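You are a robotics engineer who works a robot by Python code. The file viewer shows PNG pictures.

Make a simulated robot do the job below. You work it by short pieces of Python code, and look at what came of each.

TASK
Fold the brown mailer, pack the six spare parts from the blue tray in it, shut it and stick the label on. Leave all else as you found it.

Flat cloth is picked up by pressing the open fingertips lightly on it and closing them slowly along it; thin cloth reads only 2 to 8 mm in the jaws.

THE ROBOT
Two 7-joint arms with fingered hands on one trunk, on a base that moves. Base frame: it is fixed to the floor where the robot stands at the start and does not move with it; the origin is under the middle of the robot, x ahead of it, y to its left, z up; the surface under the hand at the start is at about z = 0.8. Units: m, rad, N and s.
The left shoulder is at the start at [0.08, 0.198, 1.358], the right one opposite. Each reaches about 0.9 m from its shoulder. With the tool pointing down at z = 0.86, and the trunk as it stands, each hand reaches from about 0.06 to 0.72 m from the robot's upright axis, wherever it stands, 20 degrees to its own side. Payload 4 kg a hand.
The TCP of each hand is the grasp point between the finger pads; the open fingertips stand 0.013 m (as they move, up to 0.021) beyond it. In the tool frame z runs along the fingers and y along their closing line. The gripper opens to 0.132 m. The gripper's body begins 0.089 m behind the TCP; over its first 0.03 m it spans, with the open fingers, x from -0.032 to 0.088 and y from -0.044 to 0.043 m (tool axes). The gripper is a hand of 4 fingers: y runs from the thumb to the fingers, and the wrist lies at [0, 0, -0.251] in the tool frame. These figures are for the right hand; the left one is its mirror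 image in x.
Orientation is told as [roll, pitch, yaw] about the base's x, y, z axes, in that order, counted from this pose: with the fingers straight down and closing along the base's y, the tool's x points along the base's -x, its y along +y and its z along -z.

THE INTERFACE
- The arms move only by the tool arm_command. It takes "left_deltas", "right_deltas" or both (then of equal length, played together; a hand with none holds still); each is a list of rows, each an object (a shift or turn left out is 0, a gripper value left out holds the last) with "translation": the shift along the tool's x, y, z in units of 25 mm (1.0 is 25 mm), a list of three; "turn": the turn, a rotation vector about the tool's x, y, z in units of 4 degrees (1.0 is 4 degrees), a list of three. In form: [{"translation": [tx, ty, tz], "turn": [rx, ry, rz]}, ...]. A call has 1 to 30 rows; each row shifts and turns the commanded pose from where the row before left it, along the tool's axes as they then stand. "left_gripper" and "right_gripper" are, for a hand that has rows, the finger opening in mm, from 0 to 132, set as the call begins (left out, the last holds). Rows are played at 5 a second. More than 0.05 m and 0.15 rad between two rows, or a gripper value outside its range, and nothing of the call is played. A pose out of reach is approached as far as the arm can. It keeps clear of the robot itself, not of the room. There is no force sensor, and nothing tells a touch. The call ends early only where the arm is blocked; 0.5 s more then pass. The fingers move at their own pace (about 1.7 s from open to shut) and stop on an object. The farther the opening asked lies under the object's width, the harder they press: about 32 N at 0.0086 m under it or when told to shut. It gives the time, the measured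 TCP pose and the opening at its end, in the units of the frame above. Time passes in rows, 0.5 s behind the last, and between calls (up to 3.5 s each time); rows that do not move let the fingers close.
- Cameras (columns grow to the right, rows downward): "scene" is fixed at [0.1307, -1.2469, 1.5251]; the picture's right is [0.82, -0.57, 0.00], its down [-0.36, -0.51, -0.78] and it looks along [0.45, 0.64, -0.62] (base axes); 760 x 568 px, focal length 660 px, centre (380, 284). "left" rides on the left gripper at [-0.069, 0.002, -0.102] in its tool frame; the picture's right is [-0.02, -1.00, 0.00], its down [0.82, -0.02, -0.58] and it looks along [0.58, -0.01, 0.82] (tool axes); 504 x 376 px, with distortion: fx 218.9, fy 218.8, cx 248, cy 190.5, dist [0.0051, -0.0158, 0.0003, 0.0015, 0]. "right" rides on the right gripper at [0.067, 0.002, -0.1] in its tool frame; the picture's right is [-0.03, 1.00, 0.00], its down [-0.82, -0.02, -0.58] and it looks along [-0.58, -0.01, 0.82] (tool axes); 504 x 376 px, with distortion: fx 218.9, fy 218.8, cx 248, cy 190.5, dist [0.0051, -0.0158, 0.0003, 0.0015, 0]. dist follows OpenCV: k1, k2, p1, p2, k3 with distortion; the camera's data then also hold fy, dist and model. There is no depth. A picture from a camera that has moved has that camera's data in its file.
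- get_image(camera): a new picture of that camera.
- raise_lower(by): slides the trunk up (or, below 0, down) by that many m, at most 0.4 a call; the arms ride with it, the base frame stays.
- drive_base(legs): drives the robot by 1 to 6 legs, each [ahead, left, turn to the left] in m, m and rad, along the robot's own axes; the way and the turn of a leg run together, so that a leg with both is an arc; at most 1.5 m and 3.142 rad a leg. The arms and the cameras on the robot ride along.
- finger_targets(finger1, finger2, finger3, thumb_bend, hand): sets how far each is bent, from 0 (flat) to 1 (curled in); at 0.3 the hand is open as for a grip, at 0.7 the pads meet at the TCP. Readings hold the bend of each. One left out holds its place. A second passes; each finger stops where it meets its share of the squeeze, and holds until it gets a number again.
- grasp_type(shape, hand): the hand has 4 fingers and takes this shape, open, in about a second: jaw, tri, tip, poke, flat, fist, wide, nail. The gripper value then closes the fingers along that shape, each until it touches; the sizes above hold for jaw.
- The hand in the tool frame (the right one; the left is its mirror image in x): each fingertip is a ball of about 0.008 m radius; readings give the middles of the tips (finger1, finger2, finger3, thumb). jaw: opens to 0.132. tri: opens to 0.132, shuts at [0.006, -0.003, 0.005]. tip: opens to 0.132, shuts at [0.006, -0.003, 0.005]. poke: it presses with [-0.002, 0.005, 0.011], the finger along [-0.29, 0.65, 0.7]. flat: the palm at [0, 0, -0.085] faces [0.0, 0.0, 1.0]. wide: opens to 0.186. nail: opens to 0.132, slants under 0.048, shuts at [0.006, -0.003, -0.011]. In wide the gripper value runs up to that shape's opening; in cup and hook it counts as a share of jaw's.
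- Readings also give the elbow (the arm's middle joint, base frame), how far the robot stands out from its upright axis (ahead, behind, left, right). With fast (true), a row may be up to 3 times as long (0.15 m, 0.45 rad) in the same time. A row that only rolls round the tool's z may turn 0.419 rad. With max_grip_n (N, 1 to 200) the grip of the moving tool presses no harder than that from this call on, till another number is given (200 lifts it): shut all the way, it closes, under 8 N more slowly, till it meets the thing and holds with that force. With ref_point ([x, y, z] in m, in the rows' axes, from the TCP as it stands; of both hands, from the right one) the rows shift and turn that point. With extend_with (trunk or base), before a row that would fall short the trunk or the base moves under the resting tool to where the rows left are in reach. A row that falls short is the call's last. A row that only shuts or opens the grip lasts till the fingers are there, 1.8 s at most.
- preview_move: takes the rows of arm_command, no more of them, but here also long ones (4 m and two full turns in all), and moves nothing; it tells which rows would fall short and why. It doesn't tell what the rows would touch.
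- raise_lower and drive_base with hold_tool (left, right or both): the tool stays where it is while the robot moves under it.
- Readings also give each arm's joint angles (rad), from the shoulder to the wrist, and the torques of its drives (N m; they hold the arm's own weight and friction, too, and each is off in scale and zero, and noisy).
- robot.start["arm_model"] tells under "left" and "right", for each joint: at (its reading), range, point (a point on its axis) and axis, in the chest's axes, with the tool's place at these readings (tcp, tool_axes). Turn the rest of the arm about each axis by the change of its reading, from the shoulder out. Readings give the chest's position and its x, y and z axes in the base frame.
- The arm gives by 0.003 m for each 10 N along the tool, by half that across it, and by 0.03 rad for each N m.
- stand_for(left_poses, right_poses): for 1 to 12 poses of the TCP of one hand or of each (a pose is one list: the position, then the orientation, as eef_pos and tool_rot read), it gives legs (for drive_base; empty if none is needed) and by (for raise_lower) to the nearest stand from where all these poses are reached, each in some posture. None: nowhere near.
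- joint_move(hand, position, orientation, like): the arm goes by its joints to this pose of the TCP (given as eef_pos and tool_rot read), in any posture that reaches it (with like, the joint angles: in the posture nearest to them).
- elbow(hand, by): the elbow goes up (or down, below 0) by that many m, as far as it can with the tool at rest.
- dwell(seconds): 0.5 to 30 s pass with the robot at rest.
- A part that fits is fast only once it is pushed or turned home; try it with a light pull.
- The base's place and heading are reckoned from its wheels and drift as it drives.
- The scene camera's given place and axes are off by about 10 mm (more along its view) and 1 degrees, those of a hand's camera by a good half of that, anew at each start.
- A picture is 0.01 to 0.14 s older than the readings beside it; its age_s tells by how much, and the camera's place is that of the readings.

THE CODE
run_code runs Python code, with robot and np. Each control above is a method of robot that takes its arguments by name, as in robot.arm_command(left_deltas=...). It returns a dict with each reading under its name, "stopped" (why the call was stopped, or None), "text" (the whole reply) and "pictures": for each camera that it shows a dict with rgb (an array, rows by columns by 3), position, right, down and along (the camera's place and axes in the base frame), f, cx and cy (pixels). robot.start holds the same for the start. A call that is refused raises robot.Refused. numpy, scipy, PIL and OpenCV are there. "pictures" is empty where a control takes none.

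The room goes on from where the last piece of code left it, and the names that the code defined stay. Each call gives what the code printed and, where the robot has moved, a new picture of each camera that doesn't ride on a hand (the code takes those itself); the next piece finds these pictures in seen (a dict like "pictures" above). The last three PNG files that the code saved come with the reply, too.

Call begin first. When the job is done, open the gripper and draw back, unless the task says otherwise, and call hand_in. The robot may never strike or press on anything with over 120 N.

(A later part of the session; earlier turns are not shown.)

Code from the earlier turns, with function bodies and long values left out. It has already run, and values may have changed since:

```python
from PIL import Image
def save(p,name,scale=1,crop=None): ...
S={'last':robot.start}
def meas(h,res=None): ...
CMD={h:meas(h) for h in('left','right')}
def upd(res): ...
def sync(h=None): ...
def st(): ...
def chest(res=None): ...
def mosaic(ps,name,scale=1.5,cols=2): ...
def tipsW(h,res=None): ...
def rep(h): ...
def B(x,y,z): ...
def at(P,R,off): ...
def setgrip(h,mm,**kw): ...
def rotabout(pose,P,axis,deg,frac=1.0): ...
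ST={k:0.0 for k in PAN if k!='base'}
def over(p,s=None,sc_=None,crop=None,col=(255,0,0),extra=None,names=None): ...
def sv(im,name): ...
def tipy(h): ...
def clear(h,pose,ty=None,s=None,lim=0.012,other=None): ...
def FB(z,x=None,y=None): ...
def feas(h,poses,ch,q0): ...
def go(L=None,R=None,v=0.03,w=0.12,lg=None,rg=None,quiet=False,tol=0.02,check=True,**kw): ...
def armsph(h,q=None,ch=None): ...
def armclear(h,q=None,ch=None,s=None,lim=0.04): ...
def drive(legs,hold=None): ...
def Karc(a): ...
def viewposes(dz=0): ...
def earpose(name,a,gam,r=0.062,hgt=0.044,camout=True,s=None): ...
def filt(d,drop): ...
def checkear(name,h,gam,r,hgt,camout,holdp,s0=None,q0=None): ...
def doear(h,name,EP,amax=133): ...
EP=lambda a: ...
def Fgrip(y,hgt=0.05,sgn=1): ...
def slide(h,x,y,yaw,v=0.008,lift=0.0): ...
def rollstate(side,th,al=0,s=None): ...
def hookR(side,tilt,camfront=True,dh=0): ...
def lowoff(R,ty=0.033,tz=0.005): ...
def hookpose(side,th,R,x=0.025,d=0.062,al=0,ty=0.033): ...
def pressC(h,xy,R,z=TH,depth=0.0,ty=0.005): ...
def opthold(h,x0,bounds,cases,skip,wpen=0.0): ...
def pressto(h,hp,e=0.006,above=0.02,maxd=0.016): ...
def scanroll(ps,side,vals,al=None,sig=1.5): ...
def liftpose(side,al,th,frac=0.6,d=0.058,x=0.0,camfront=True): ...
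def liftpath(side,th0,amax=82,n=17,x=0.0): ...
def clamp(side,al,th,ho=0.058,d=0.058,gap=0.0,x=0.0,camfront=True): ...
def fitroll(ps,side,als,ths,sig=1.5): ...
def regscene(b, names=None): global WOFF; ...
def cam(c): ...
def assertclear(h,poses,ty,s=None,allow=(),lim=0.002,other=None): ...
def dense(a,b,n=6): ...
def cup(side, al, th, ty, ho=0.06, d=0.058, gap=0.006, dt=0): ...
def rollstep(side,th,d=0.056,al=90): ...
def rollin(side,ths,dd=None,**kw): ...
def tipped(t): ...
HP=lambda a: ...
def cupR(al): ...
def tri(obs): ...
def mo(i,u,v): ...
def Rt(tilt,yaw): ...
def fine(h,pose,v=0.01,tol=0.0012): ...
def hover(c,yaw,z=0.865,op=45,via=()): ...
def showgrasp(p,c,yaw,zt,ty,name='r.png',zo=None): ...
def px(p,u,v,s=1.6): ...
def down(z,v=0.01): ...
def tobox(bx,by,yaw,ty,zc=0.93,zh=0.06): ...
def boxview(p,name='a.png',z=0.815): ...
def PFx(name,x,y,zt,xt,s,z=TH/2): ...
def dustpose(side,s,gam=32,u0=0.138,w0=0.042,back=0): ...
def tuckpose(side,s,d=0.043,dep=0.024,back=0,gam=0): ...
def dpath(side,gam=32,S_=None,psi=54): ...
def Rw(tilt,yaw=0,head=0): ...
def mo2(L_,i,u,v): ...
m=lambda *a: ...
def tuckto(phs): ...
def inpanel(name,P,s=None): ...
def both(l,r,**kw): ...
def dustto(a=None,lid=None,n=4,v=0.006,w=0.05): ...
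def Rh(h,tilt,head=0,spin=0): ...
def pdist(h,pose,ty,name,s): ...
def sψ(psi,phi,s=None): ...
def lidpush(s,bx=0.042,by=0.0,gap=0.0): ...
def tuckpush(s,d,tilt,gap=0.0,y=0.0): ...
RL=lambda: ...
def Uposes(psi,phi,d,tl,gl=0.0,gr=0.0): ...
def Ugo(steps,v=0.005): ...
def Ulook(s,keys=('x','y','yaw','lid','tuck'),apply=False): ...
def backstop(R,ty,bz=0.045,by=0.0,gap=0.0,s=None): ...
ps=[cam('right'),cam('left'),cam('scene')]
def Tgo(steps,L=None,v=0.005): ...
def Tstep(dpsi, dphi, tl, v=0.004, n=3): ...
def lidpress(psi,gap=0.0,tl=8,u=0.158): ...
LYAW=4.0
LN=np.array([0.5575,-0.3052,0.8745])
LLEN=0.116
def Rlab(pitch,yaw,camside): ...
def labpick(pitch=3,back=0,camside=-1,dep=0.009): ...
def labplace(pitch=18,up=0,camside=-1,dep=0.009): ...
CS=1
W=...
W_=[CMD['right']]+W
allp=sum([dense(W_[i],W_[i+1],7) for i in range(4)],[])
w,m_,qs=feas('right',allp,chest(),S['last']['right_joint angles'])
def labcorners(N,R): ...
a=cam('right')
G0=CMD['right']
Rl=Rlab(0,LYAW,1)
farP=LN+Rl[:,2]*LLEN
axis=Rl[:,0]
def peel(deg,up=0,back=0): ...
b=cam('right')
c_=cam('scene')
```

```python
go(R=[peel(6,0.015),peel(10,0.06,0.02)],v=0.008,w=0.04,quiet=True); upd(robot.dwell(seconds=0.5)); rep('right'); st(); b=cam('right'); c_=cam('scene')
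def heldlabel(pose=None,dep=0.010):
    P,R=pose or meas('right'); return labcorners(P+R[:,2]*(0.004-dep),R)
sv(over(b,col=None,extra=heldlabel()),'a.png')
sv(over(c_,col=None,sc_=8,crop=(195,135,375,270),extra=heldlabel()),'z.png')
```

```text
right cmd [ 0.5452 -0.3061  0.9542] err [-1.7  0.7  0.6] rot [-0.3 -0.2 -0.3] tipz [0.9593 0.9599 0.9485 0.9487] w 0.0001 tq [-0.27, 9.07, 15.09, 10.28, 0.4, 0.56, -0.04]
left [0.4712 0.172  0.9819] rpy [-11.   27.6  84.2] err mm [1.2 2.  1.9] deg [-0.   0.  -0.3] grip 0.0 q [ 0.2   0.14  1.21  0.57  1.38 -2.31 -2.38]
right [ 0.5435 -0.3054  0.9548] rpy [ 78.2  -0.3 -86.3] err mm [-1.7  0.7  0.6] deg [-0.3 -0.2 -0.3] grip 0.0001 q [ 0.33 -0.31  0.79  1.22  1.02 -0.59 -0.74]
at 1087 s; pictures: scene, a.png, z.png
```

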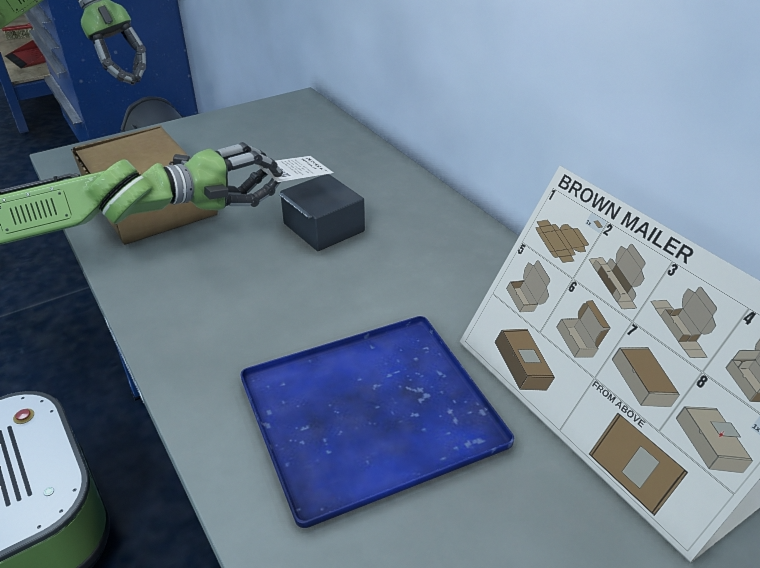

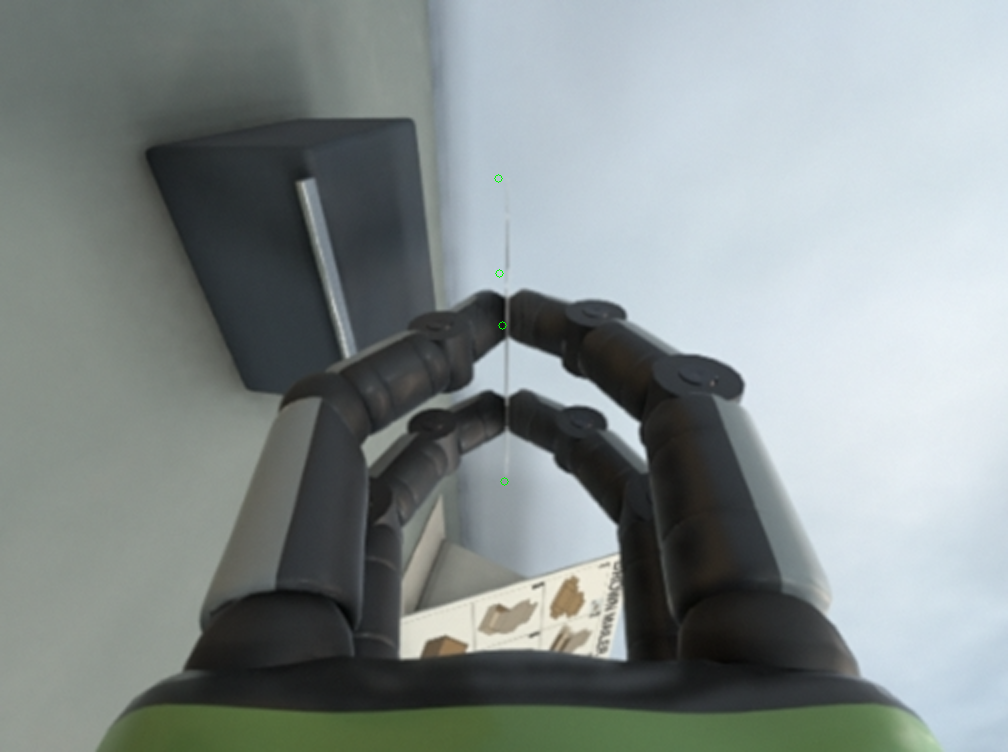

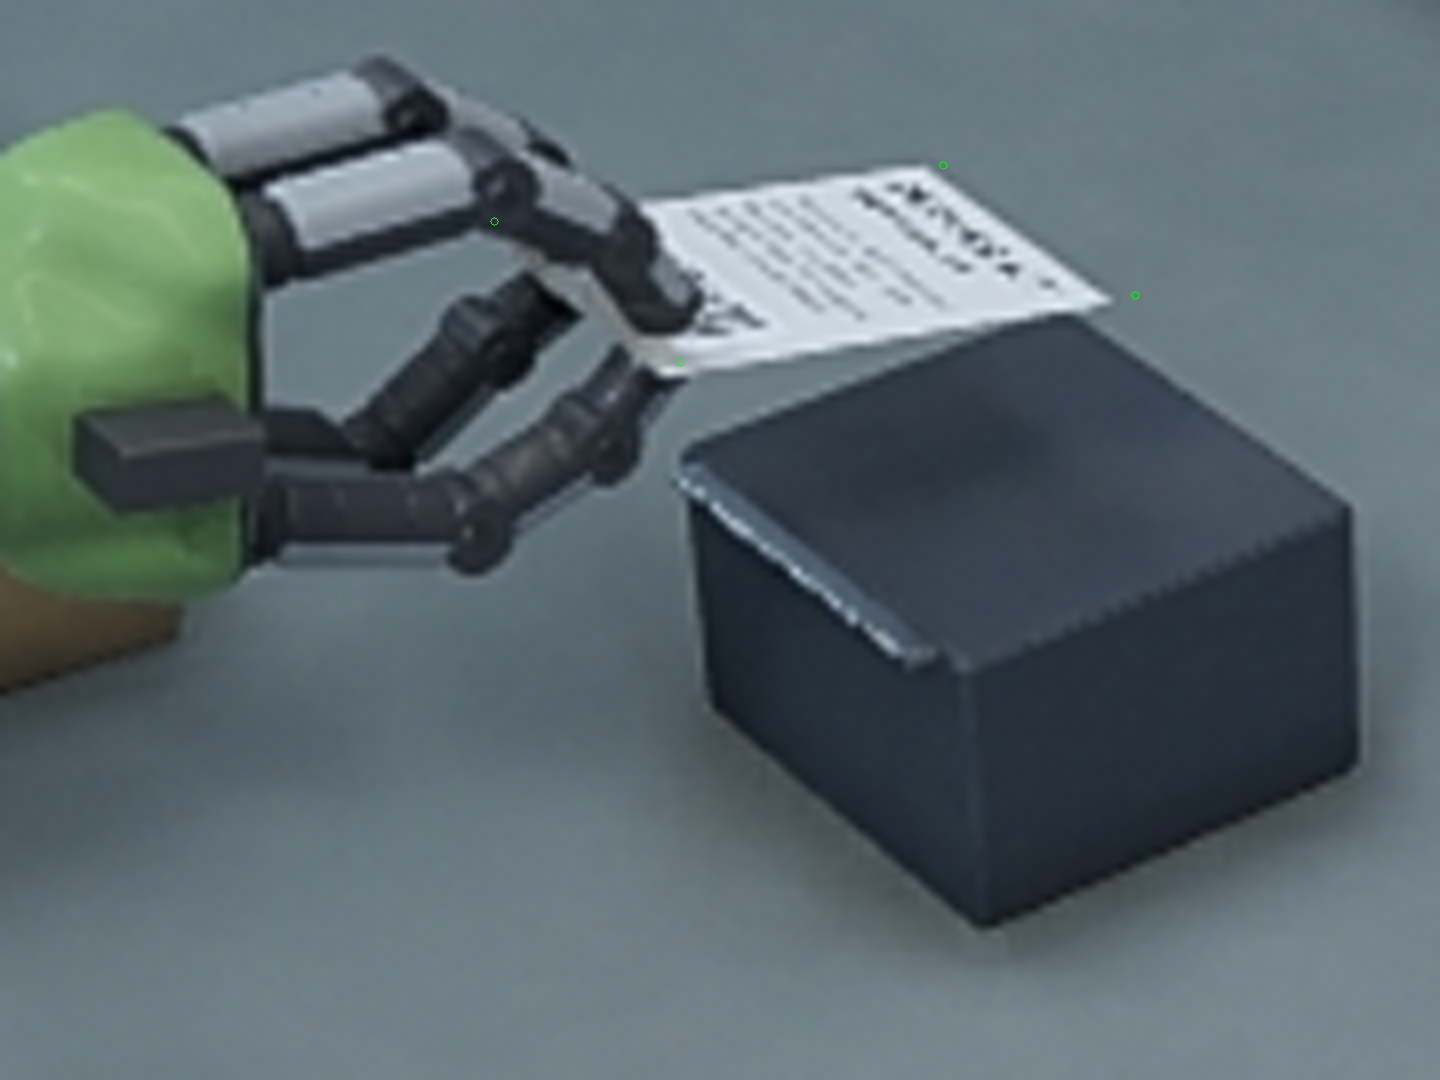

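```python
ST.update(lid=92.5,tuck=88,dL=89,dR=89,K=88.5)
def labplace(pitch=22,up=0,dep=0.010,fx=0.0575,fy=-0.0195):
    R=Rlab(pitch,ST['yaw'],CS); far=B(fx,fy,0.0803+up); return (far-R[:,2]*(LLEN-dep+0.004),R)
g=labplace(22,0.0); print(np.round(g[0],3),clear('right',g,0.0055,lim=0.02),clear('right',(g[0]+np.array([-0.035,0,0]),g[1]),0.0055,lim=0.02))
W=[(np.array([0.47,-0.27,0.99]),Rlab(20,3,CS)),(np.array([0.40,-0.15,0.99]),Rlab(22,0,CS)),labplace(22,0.05),labplace(22,0.012)]
W_=[CMD['right']]+W; allp=sum([dense(W_[i],W_[i+1],7) for i in range(4)],[]); assertclear('right',allp,0.0055,lim=0.005,other=(meas('left'),0.006))
print(np.round(min(heldlabel(p_)[:,2].min() for p_ in allp[:-7]),3))
RP=FB([-0.05,-0.47,-0.88],x=[0,-1,0])
def pinpose(up,bx=0.047,by=-0.0195): 
    return at(B(bx,by,0.0803+(0.0575-bx)*np.tan(np.radians(22))+0.0105+up),RP,np.array([-0.018,0,0.0045]))
print(clear('left',pinpose(0),0.005,other=(g,0.0055)),feas('left',[pinpose(0.06),pinpose(0)],chest(),S['last']['left_joint angles'])[:2])
go(R=W,v=0.015,w=0.06,quiet=True)
go(L=(pinpose(0.07)[0]+np.array([0,0.04,0]),RP),v=0.02,w=0.1,quiet=True); upd(robot.dwell(seconds=0.5)); st()
ps=[cam('right'),cam('left'),cam('scene')]
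tgt=np.array([B(x,y,0.0803-(0.0575-x)*0.02) for x in(0.0575,-0.0585) for y in(-0.0195-0.0385,-0.0195+0.0385)])
mosaic([over(ps[0],extra=heldlabel()),over(ps[1],extra=heldlabel()),over(ps[2],col=None,sc_=4,crop=(0,70,252,260),extra=tgt)],'m.png',scale=0.8)
```

```text
[ 0.354 -0.023  0.922] {'F': 'f2m 9', 'lid': 'f2m 14', 'tuck': 'f2m 14'} {'F': 'f2d 13', 'lid': 'f2d 17', 'tuck': 'f2d 17'}
0.93
{'lid': 'f3T 7'} (np.float64(6.6447324498148844e-09), array([1.6511403 , 1.40919292, 0.52815132, 0.40259923, 1.59339685,
       0.67349432, 0.83103265]))
STOPPED: stopped in row 10 (right hand): the arm was blocked (arm near the robot's body); the commanded pose is now the measured one
["stopped in row 10 (right hand): the arm was blocked (arm near the robot's body); the commanded pose is now the measured one"]
left [0.4717 0.1719 0.9816] rpy [-10.9  27.6  84.4] err mm [1.7 1.9 1.6] deg [ 0.   0.1 -0.2] grip 0.0 q [ 0.2   0.15  1.28  0.51  1.4  -2.33 -2.37]
right [ 0.4591 -0.2522  0.9905] rpy [ 69.8   0.1 -87.6] err mm [ 105.5 -228.8   57. ] deg [ 0.1 -1.8  2.5] grip 0.0001 q [ 0.21 -0.68  0.99  1.63  0.58 -0.88 -0.11]
Traceback (most recent call last):
  File "code189", line 12, in <module>
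    go(R=W,v=0.015,w=0.06,quiet=True)
    ~~^^^^^^^^^^^^^^^^^^^^^^^^^^^^^^^
  File "code49", line 23, in go
    raise Short('ended short %s'%bad)
Short: ended short ['right']
at 1090 s; pictures: scene
```

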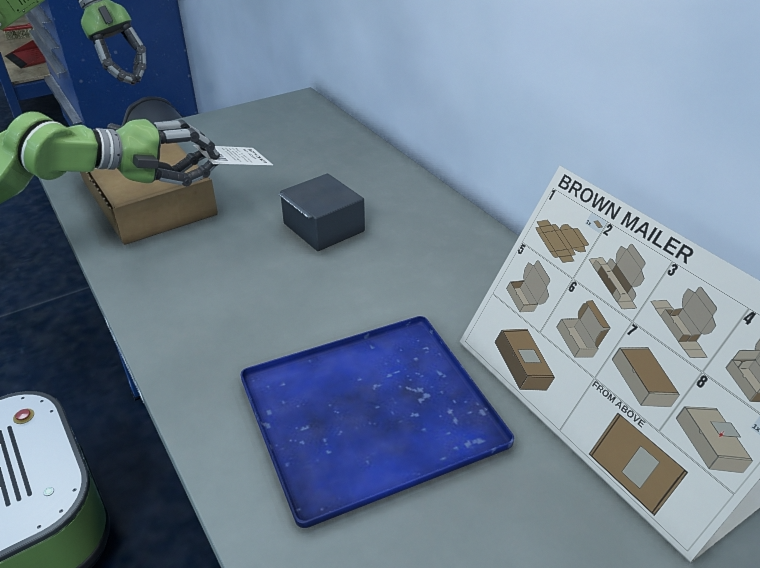

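```python
W=[(np.array([0.475,-0.22,0.985]),Rlab(20,0,CS)),(np.array([0.46,-0.06,0.975]),Rlab(22,0,CS)),labplace(22,0.05),labplace(22,0.012)]
W_=[CMD['right']]+W; allp=sum([dense(W_[i],W_[i+1],7) for i in range(4)],[]); assertclear('right',allp,0.0055,lim=0.005,other=(meas('left'),0.006))
go(R=W,v=0.015,w=0.06,quiet=True)
go(L=(pinpose(0.07)[0]+np.array([0,0.04,0]),RP),v=0.02,w=0.1,quiet=True); upd(robot.dwell(seconds=0.5)); st()
ps=[cam('right'),cam('left'),cam('scene')]
tgt=np.array([B(x,y,0.0803-(0.0575-x)*0.02) for x in(0.0575,-0.0585) for y in(-0.0195-0.0385,-0.0195+0.0385)])
mosaic([over(ps[0],extra=heldlabel()),over(ps[1],extra=heldlabel()),over(ps[2],col=None,sc_=4,crop=(0,70,252,260),extra=tgt)],'m.png',scale=0.8)
```

```text
left [0.4453 0.0038 0.9812] rpy [ 3.7 28.1 91.2] err mm [-0.4  1.2  3.7] deg [-0.1  0.  -0.4] grip 0.0 q [-0.14  0.25  1.26  0.35  1.34 -2.29 -2.03]
right [ 0.3543 -0.0241  0.9329] rpy [ 68.1   0.  -90.2] err mm [ 0.7 -0.7 -0.6] deg [-0.  -0.1 -0. ] grip 0.0001 q [-0.82 -0.76  0.89  1.64 -0.63 -1.17  1.35]
at 1098 s; pictures: scene, m.png
```

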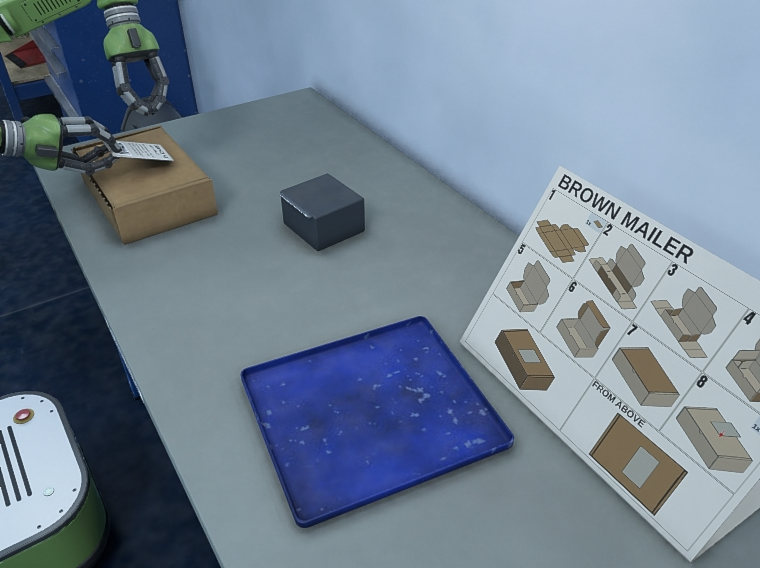

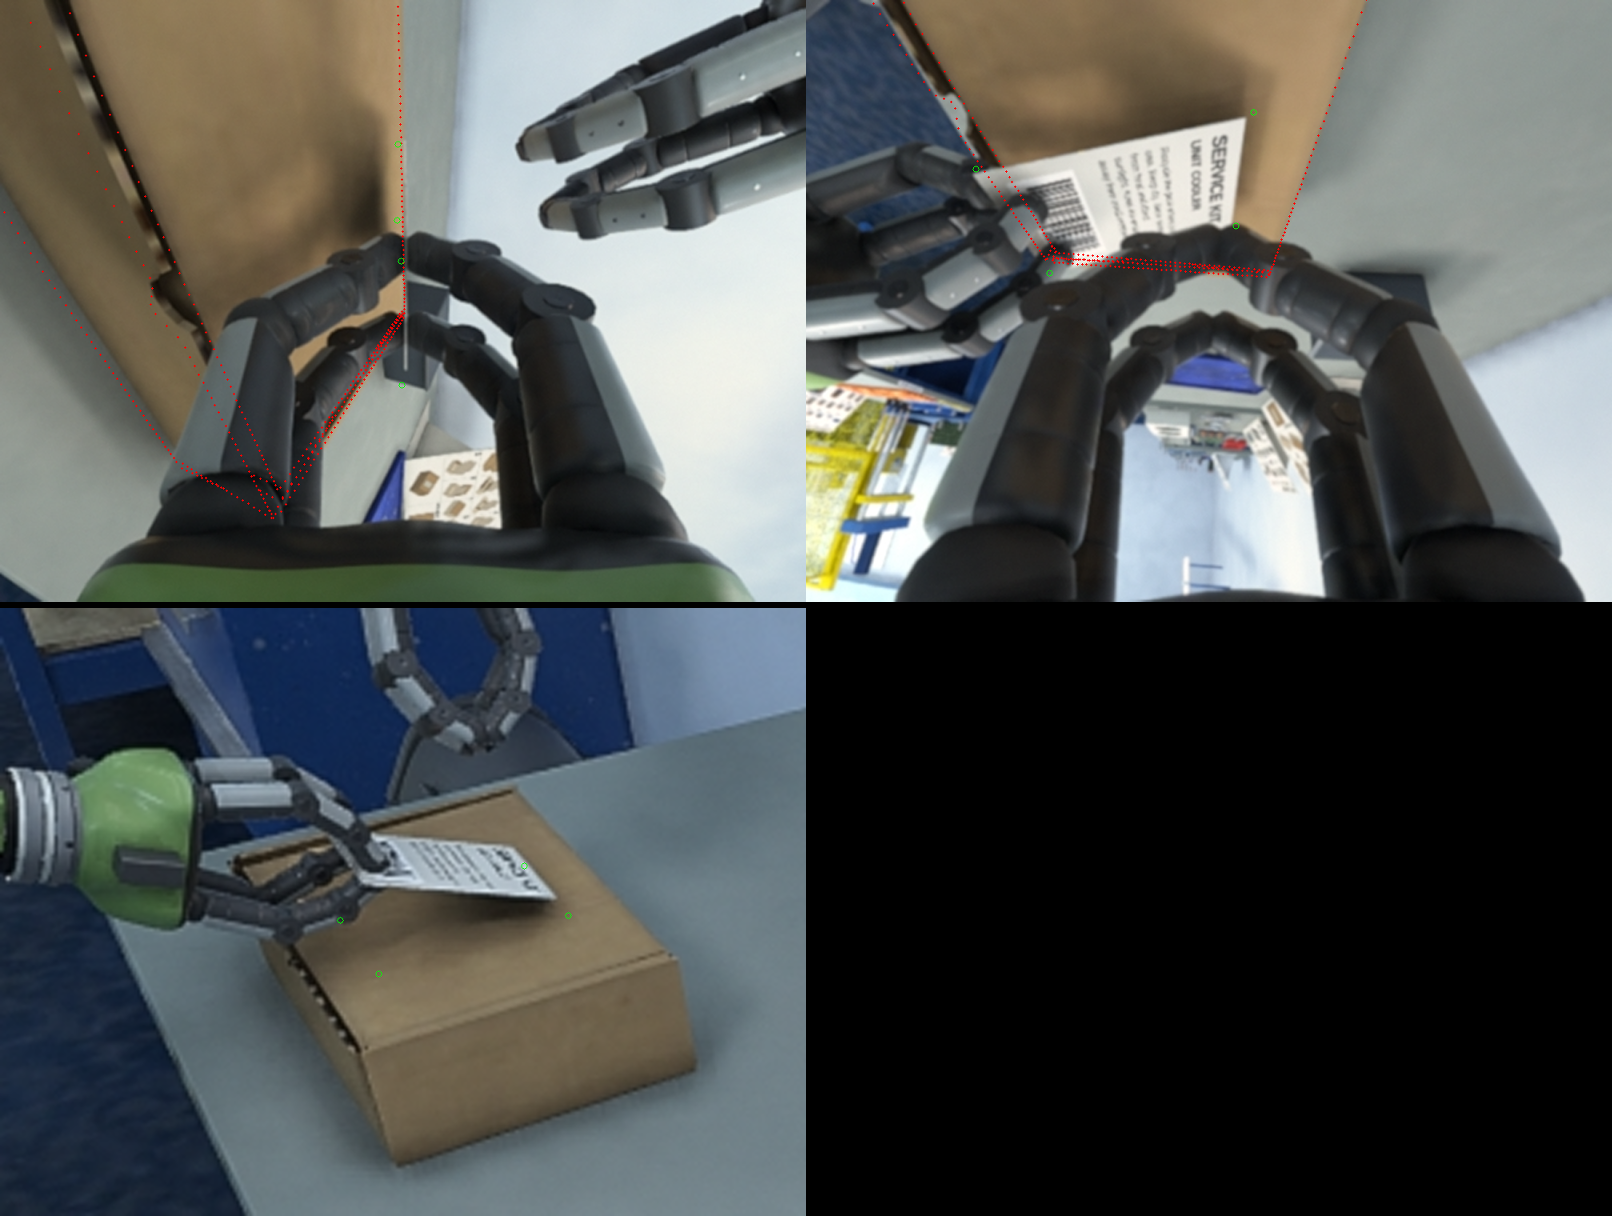

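```python
print(CMD)
print(meas('left'),meas('right'))
print(tgt, LLEN)
```

```text
{'left': (array([0.44571443, 0.00255154, 0.97746232]), array([[ 0.02444584, -0.99838651, -0.05125203],
       [-0.88245553,  0.00254012, -0.47038898],
       [ 0.4697602 ,  0.05672669, -0.8809696 ]])), 'right': (array([ 0.35355384, -0.02344824,  0.93350673]), array([[ 2.54421846e-03,  3.74605381e-01,  9.27180854e-01],
       [ 9.99996763e-01, -9.53081011e-04, -2.35895828e-03],
       [-1.19004703e-20,  9.27183855e-01, -3.74606593e-01]]))}
(array([0.4453, 0.0038, 0.9812]), array([[ 0.01781564, -0.99830331, -0.05543555],
       [-0.88168181,  0.01046056, -0.47172847],
       [ 0.47150799,  0.05728066, -0.87999951]])) (array([ 0.3543, -0.0241,  0.9329]), array([[ 3.20366772e-03,  3.72586143e-01,  9.27992081e-01],
       [ 9.99994868e-01, -1.19364833e-03, -2.97299354e-03],
       [-5.55111512e-17,  9.27996843e-01, -3.72588055e-01]]))
[[ 0.45544578 -0.0622076   0.8803    ]
 [ 0.45564169  0.01479215  0.8803    ]
 [ 0.33944616 -0.06191247  0.87798   ]
 [ 0.33964206  0.01508728  0.87798   ]] 0.116
at 1098 s; pictures: none, as the robot has not moved
```

```python
ps=cam('scene'); pl=cam('left'); pr=cam('right')
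ex=list(tgt)+list(heldlabel())
Image.fromarray(over(ps,sc_=4,crop=(0,70,252,260),col=None,extra=ex)).save('a.png')
Image.fromarray(over(pl,col=None,extra=ex)).save('b.png')
Image.fromarray(over(pr,col=None,extra=ex)).save('c.png')
rep('left');rep('right')
print(heldlabel())
print(S['last']['right_fingertips'], S['last'].keys())
```

```text
left cmd [0.4457 0.0026 0.9775] err [-0.4  1.2  3.7] rot [-0.1  0.  -0.4] tipz [0.9689 0.985  0.9857 0.9679] w 0.0 tq [1.18, 20.88, 8.19, 9.2, 0.32, 0.17, 0.07]
right cmd [ 0.3536 -0.0234  0.9335] err [ 0.7 -0.7 -0.6] rot [-0.  -0.1 -0. ] tipz [0.9365 0.937  0.927  0.9265] w 0.0001 tq [-0.35, 2.98, 12.46, 10.13, -0.57, 0.09, 0.03]
[[ 0.34885539  0.01441764  0.93513553]
 [ 0.34860871 -0.06258196  0.93513553]
 [ 0.45625579 -0.06292683  0.89191531]
 [ 0.45650247  0.01407277  0.89191531]]
[[0.0181, 0.0055, 0.004], [-0.018, 0.006, 0.004], [-0.0177, -0.0048, 0.0039], [0.019, -0.0052, 0.0043]] dict_keys(['stopped', 'text', 'clock', 'left_eef_pos', 'left_tool_rot', 'left_grip_width', 'left_shape', 'left_bend', 'left_fingertips', 'left_joint angles', 'left_joint torques', 'left_elbow', 'right_eef_pos', 'right_tool_rot', 'right_grip_width', 'right_shape', 'right_bend', 'right_fingertips', 'right_joint angles', 'right_joint torques', 'right_elbow', 'trunk travel left (down, up)', 'robot x, y, heading', 'stands out', 'chest position', 'chest axes', 'pictures'])
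at 1098 s; pictures: a.png, b.png, c.png
```

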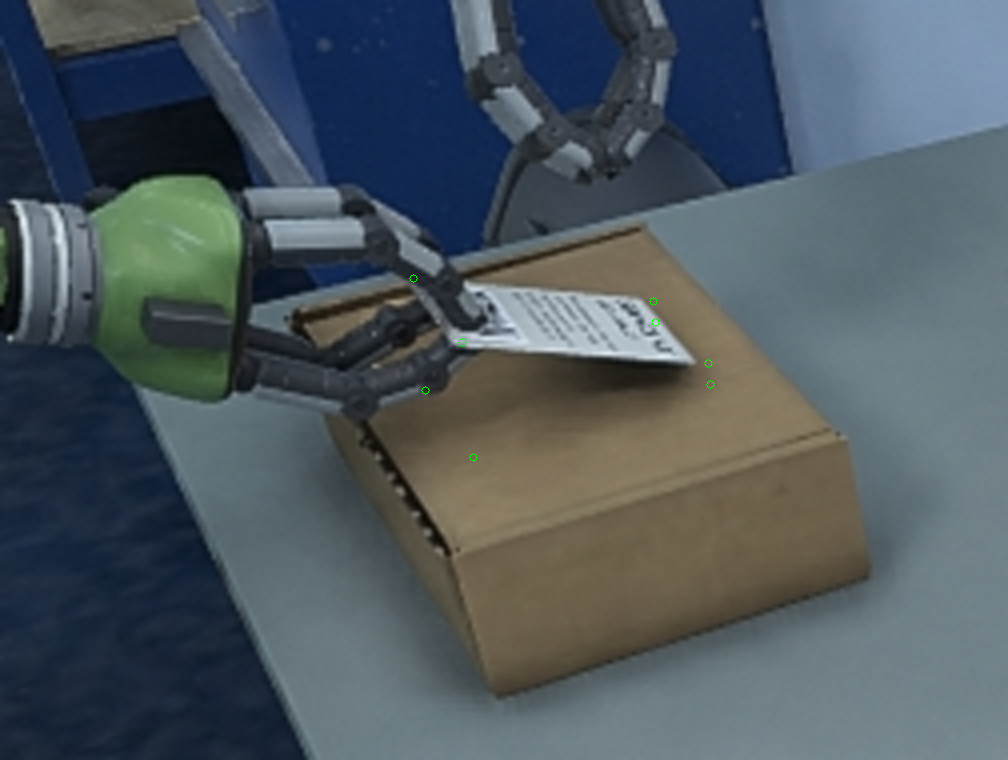

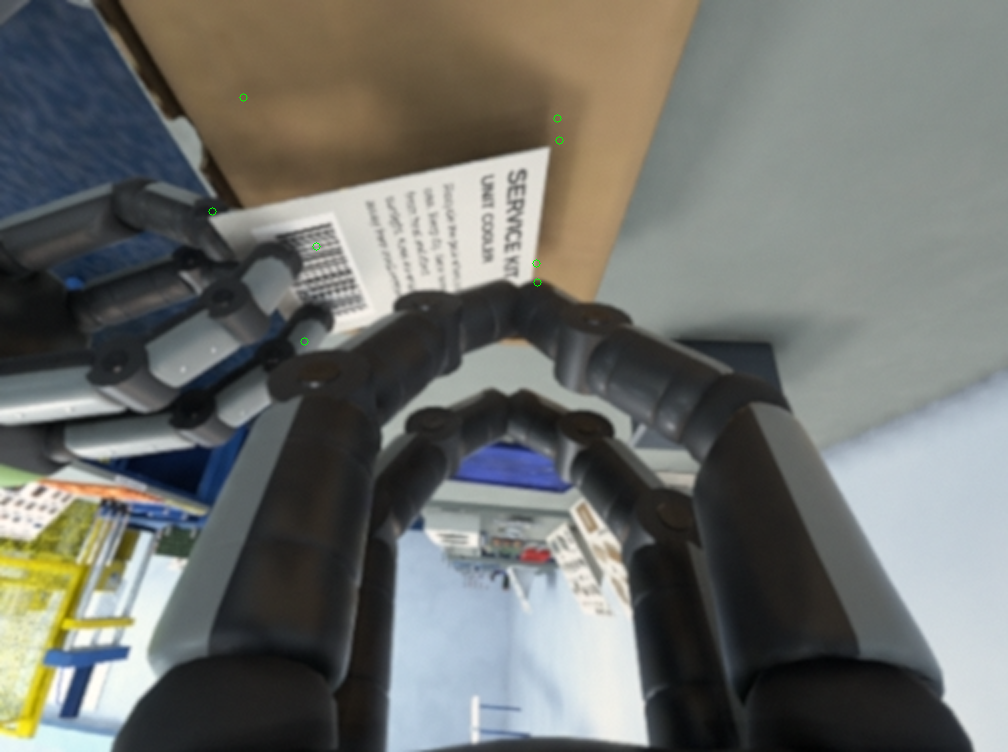

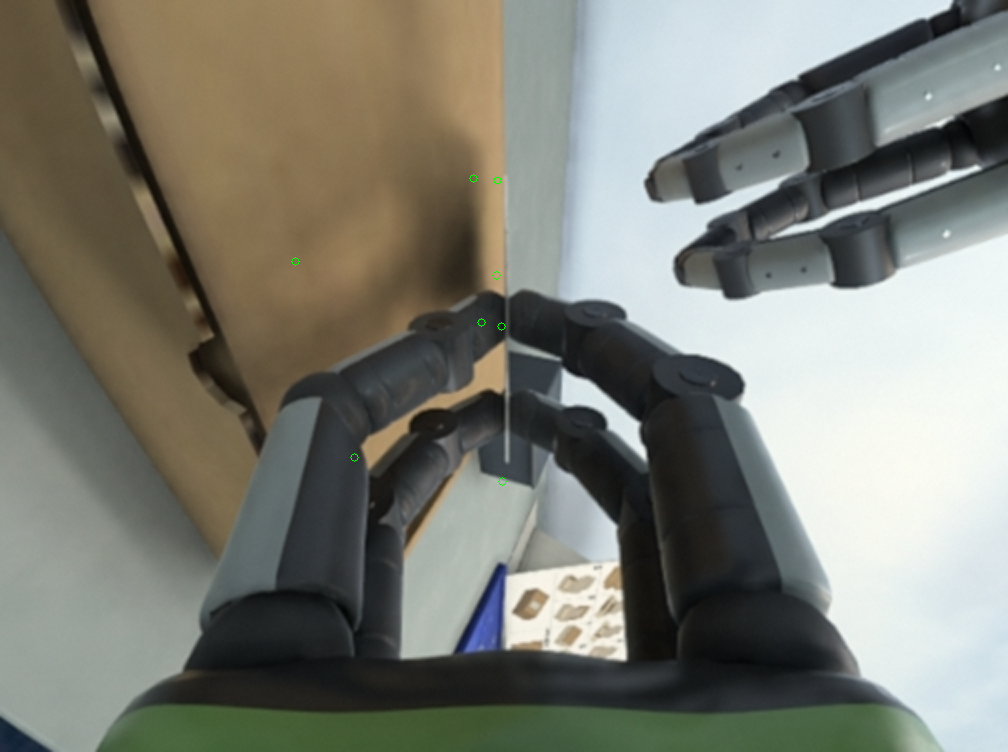

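```python
fine('right',labplace(22,0.002),v=0.01); rep('right')
ps=cam('scene'); pl=cam('left'); pr=cam('right')
ex=list(tgt)+list(heldlabel())
Image.fromarray(over(ps,sc_=4,crop=(0,70,252,260),col=None,extra=ex)).save('a.png')
Image.fromarray(over(pl,col=None,extra=ex)).save('b.png')
Image.fromarray(over(pr,col=None,extra=ex)).save('c.png')
print(heldlabel())
```

```text
right at [ 0.3532 -0.0238  0.9243] err [-0.4 -0.4  0.8]
right cmd [ 0.3536 -0.0234  0.9235] err [-0.4 -0.4  0.8] rot [-0.  -0.1 -0.2] tipz [0.9279 0.9284 0.9172 0.9179] w 0.0001 tq [-0.2, 2.34, 12.86, 10.19, -0.48, 0.07, -0.04]
[[ 0.34783243  0.01472845  0.92653553]
 [ 0.34743175 -0.0622705   0.92653553]
 [ 0.45507793 -0.06283067  0.88331531]
 [ 0.45547861  0.01416829  0.88331531]]
at 1099 s; pictures: scene, a.png, b.png, c.png
```

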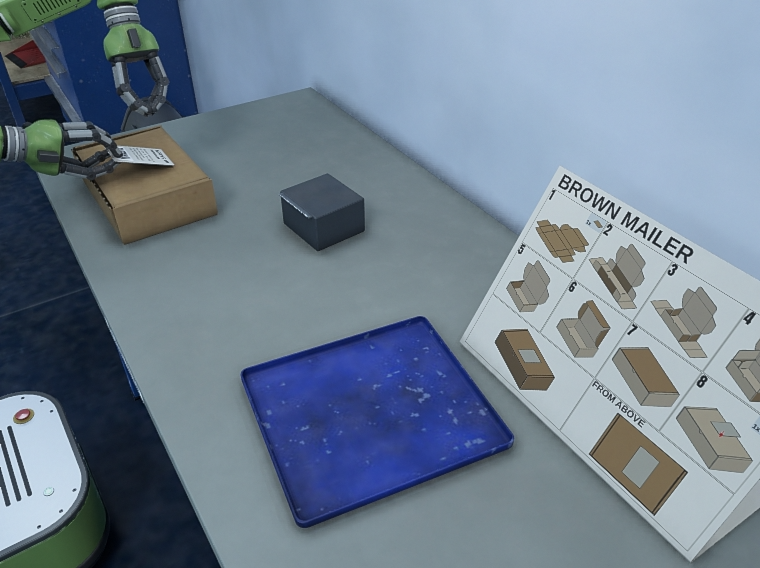

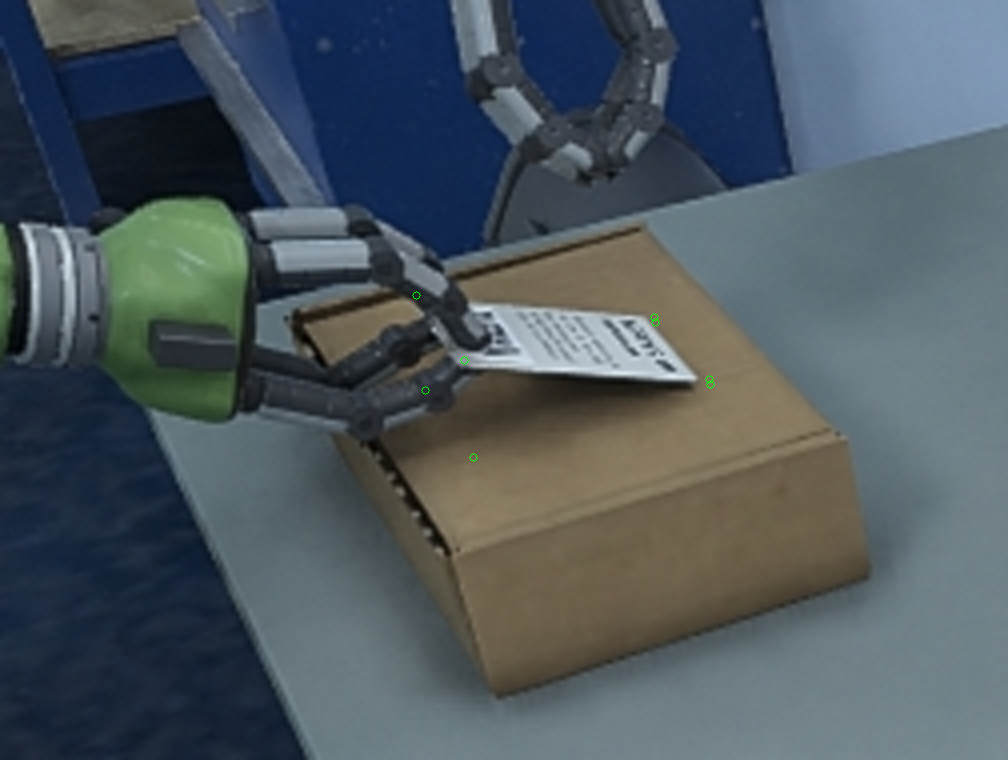

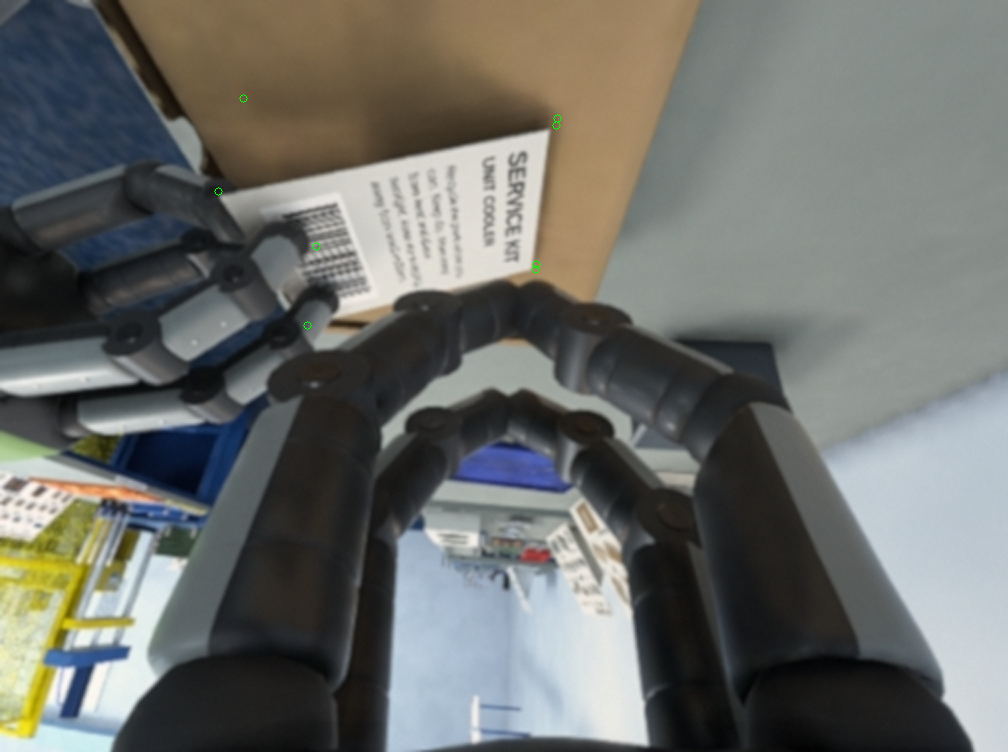

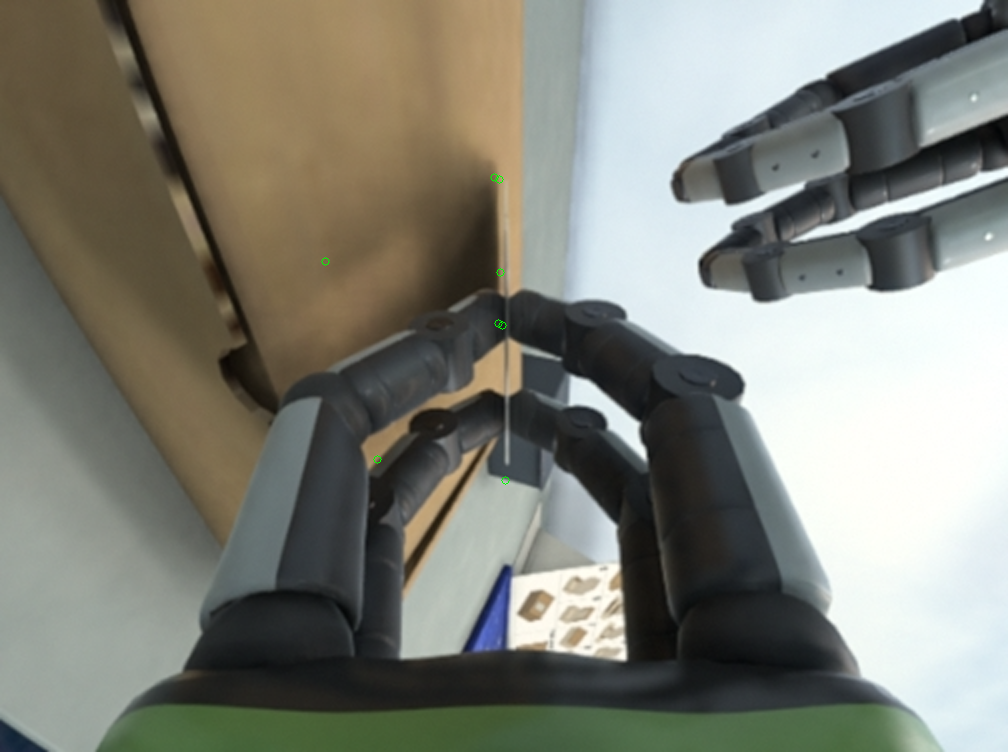

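```python
sync('left')
fine('right',labplace(22,-0.0015,fx=0.0590),v=0.01); rep('right')
go(L=[pinpose(0.06,bx=0.045),pinpose(0.02,bx=0.045)],v=0.03,quiet=True)
fine('left',pinpose(0.010,bx=0.045),v=0.01); rep('left')
ps=cam('scene'); pl=cam('left'); pr=cam('right')
ex=list(tgt)+list(heldlabel())
Image.fromarray(over(ps,sc_=4,crop=(0,70,252,260),col=None,extra=ex)).save('a.png')
Image.fromarray(over(pl,col=None,extra=ex)).save('b.png')
Image.fromarray(over(pr,col=None,extra=ex)).save('c.png')
print(heldlabel())
```

```text
right at [ 0.3558 -0.023   0.9181] err [ 0.7  0.5 -1.9]
right cmd [ 0.3543 -0.0215  0.9193] err [ 1.5 -1.5 -1.2] rot [-0.  -0.1 -0. ] tipz [0.9217 0.9222 0.9127 0.9117] w 0.0001 tq [-0.71, 3.21, 12.01, 9.72, -0.54, 0.12, 0.04]
left at [ 0.4429 -0.0376  0.9169] err [-0.8 -0.2 -1.4]
left cmd [ 0.4415 -0.0391  0.9183] err [ 1.4  1.5 -1.4] rot [-0.1 -0.1  0.3] tipz [0.9046 0.9207 0.9214 0.9036] w 0.0 tq [0.72, 20.2, 8.12, 9.0, 0.36, 0.1, 0.07]
[[ 0.35005539  0.01551764  0.92083553]
 [ 0.34980871 -0.06148196  0.92083553]
 [ 0.45745579 -0.06182683  0.87761531]
 [ 0.45770247  0.01517277  0.87761531]]
at 1102 s; pictures: scene, a.png, b.png, c.png
```

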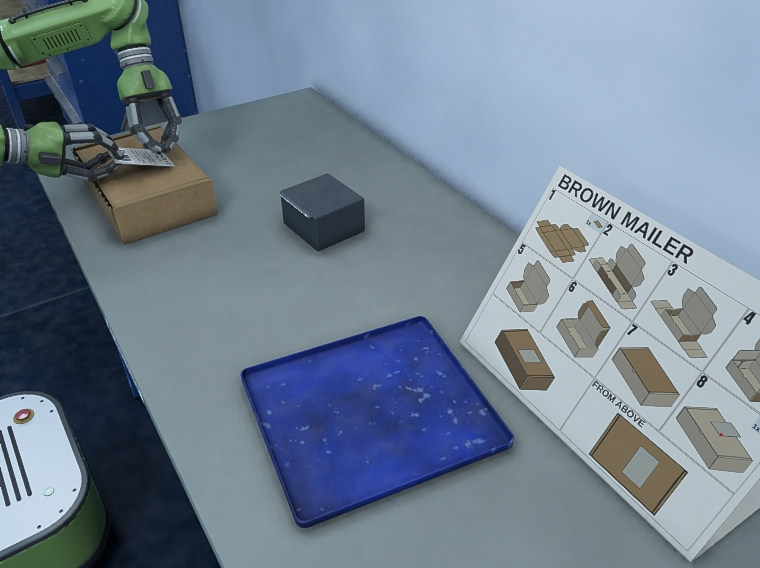

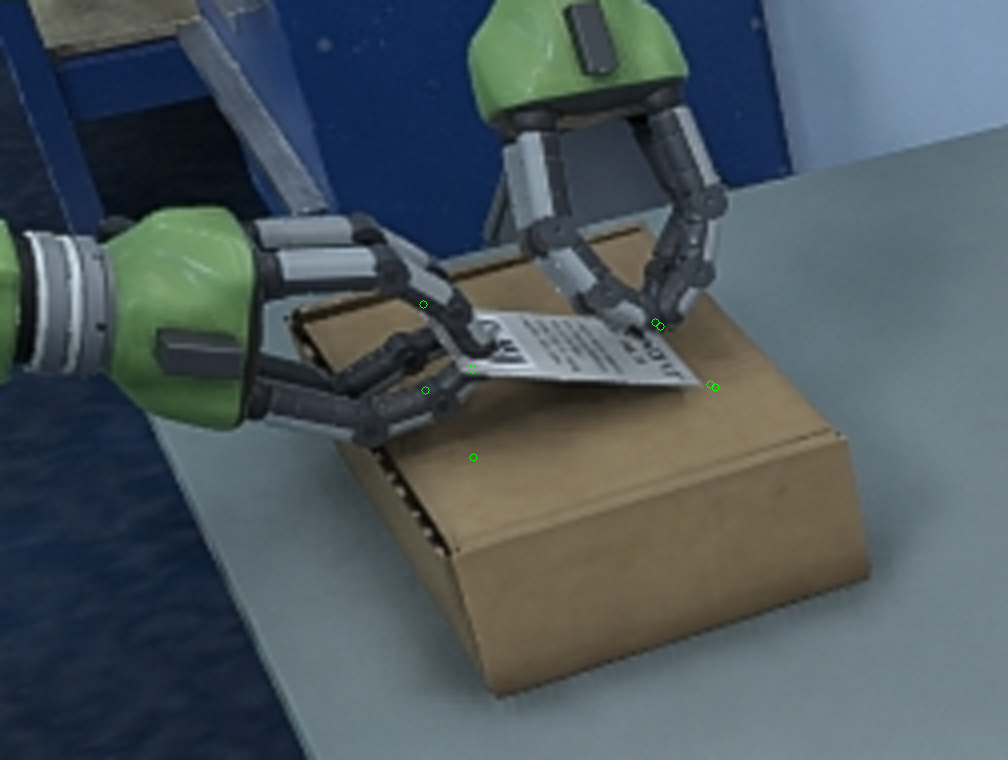

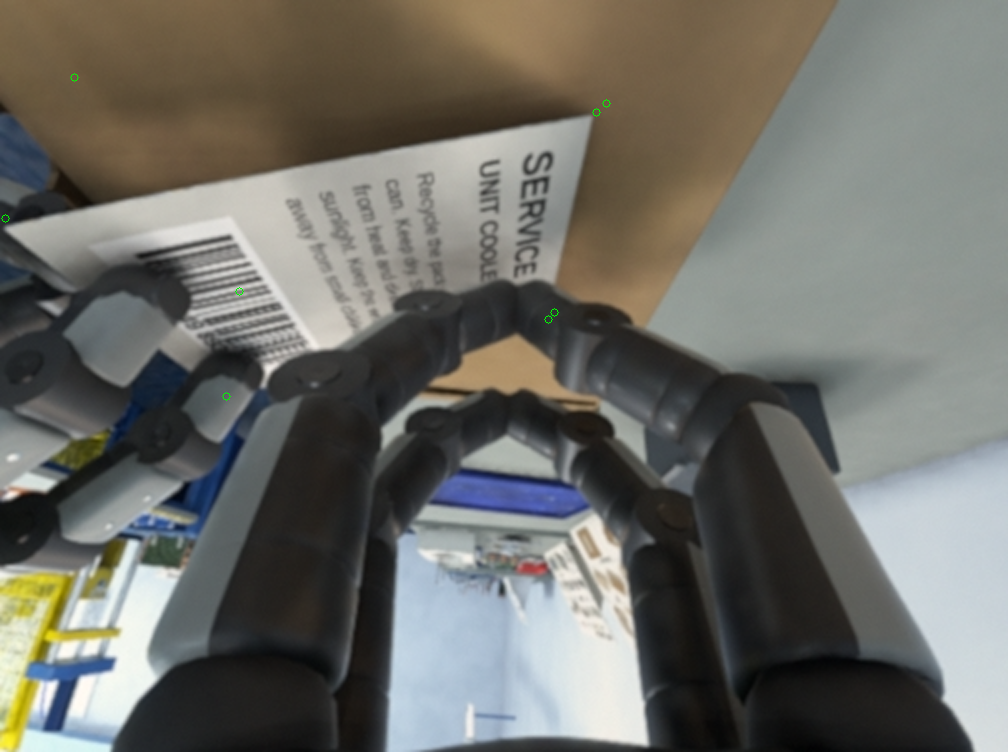

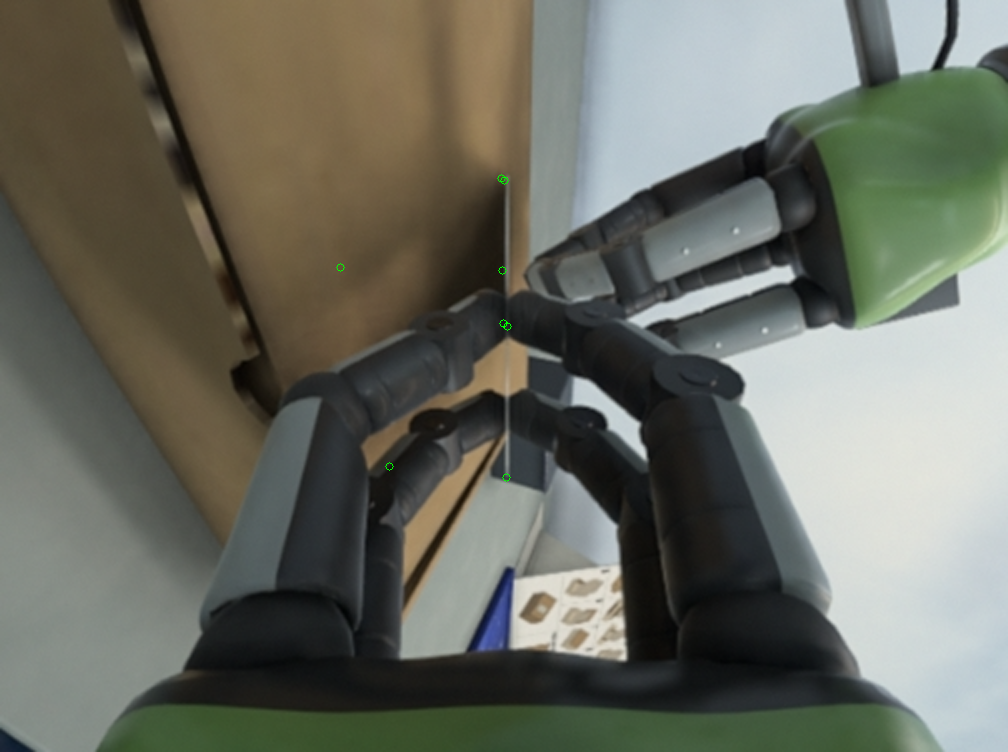

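```python
ims=[]
for k in range(3):
    p,R=CMD['left']; go(L=(p+[0,0,-0.003],R),v=0.008,quiet=True); rep('left'); rep('right')
    pr=cam('right'); ims.append(over(pr,sc_=5,crop=(200,70,330,190),col=None))
mosaic(ims,'a.png',scale=1,cols=3)
print(S['last']['left_fingertips'],S['last']['right_fingertips'])
```

```text
left cmd [ 0.4415 -0.0391  0.9153] err [ 2.   1.6 -1.1] rot [-0.1 -0.   0.2] tipz [0.9019 0.918  0.9187 0.9009] w 0.0 tq [0.68, 20.46, 8.44, 9.27, 0.21, 0.19, -0.01]
right cmd [ 0.3543 -0.0215  0.9193] err [ 1.2 -1.5 -0.7] rot [-0.  -0.1 -0. ] tipz [0.9222 0.9227 0.9132 0.9122] w 0.0001 tq [-0.27, 3.19, 12.35, 9.77, -0.51, 0.03, 0.0]
left cmd [ 0.4415 -0.0391  0.9123] err [ 1.1  1.  -1.1] rot [-0.1 -0.   0.2] tipz [0.8989 0.915  0.9157 0.8979] w 0.0 tq [1.1, 21.39, 8.02, 9.16, 0.22, 0.2, 0.01]
right cmd [ 0.3543 -0.0215  0.9193] err [ 1.2 -1.5 -0.7] rot [-0.  -0.1 -0. ] tipz [0.9222 0.9227 0.9132 0.9122] w 0.0001 tq [-0.46, 3.33, 12.32, 9.87, -0.49, 0.04, -0.02]
left cmd [ 0.4415 -0.0391  0.9093] err [ 1.5 -0.   0.6] rot [-0.1 -0.   0.2] tipz [0.8976 0.9137 0.9144 0.8966] w 0.0 tq [0.97, 20.65, 7.26, 8.29, 0.04, 0.0, 0.0]
right cmd [ 0.3543 -0.0215  0.9193] err [ 1.  -1.5 -0.7] rot [-0.  -0.1 -0. ] tipz [0.9222 0.9227 0.9132 0.9122] w 0.0001 tq [-0.18, 3.66, 12.52, 9.85, -0.55, 0.08, 0.0]
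[[-0.0177, 0.0041, 0.0048], [0.0179, 0.0048, 0.0056], [0.0182, -0.0038, 0.0044], [-0.0194, -0.0054, 0.0044]] [[0.0181, 0.0055, 0.004], [-0.018, 0.006, 0.004], [-0.0183, -0.0043, 0.0038], [0.019, -0.0052, 0.0043]]
at 1104 s; pictures: scene, a.png
```

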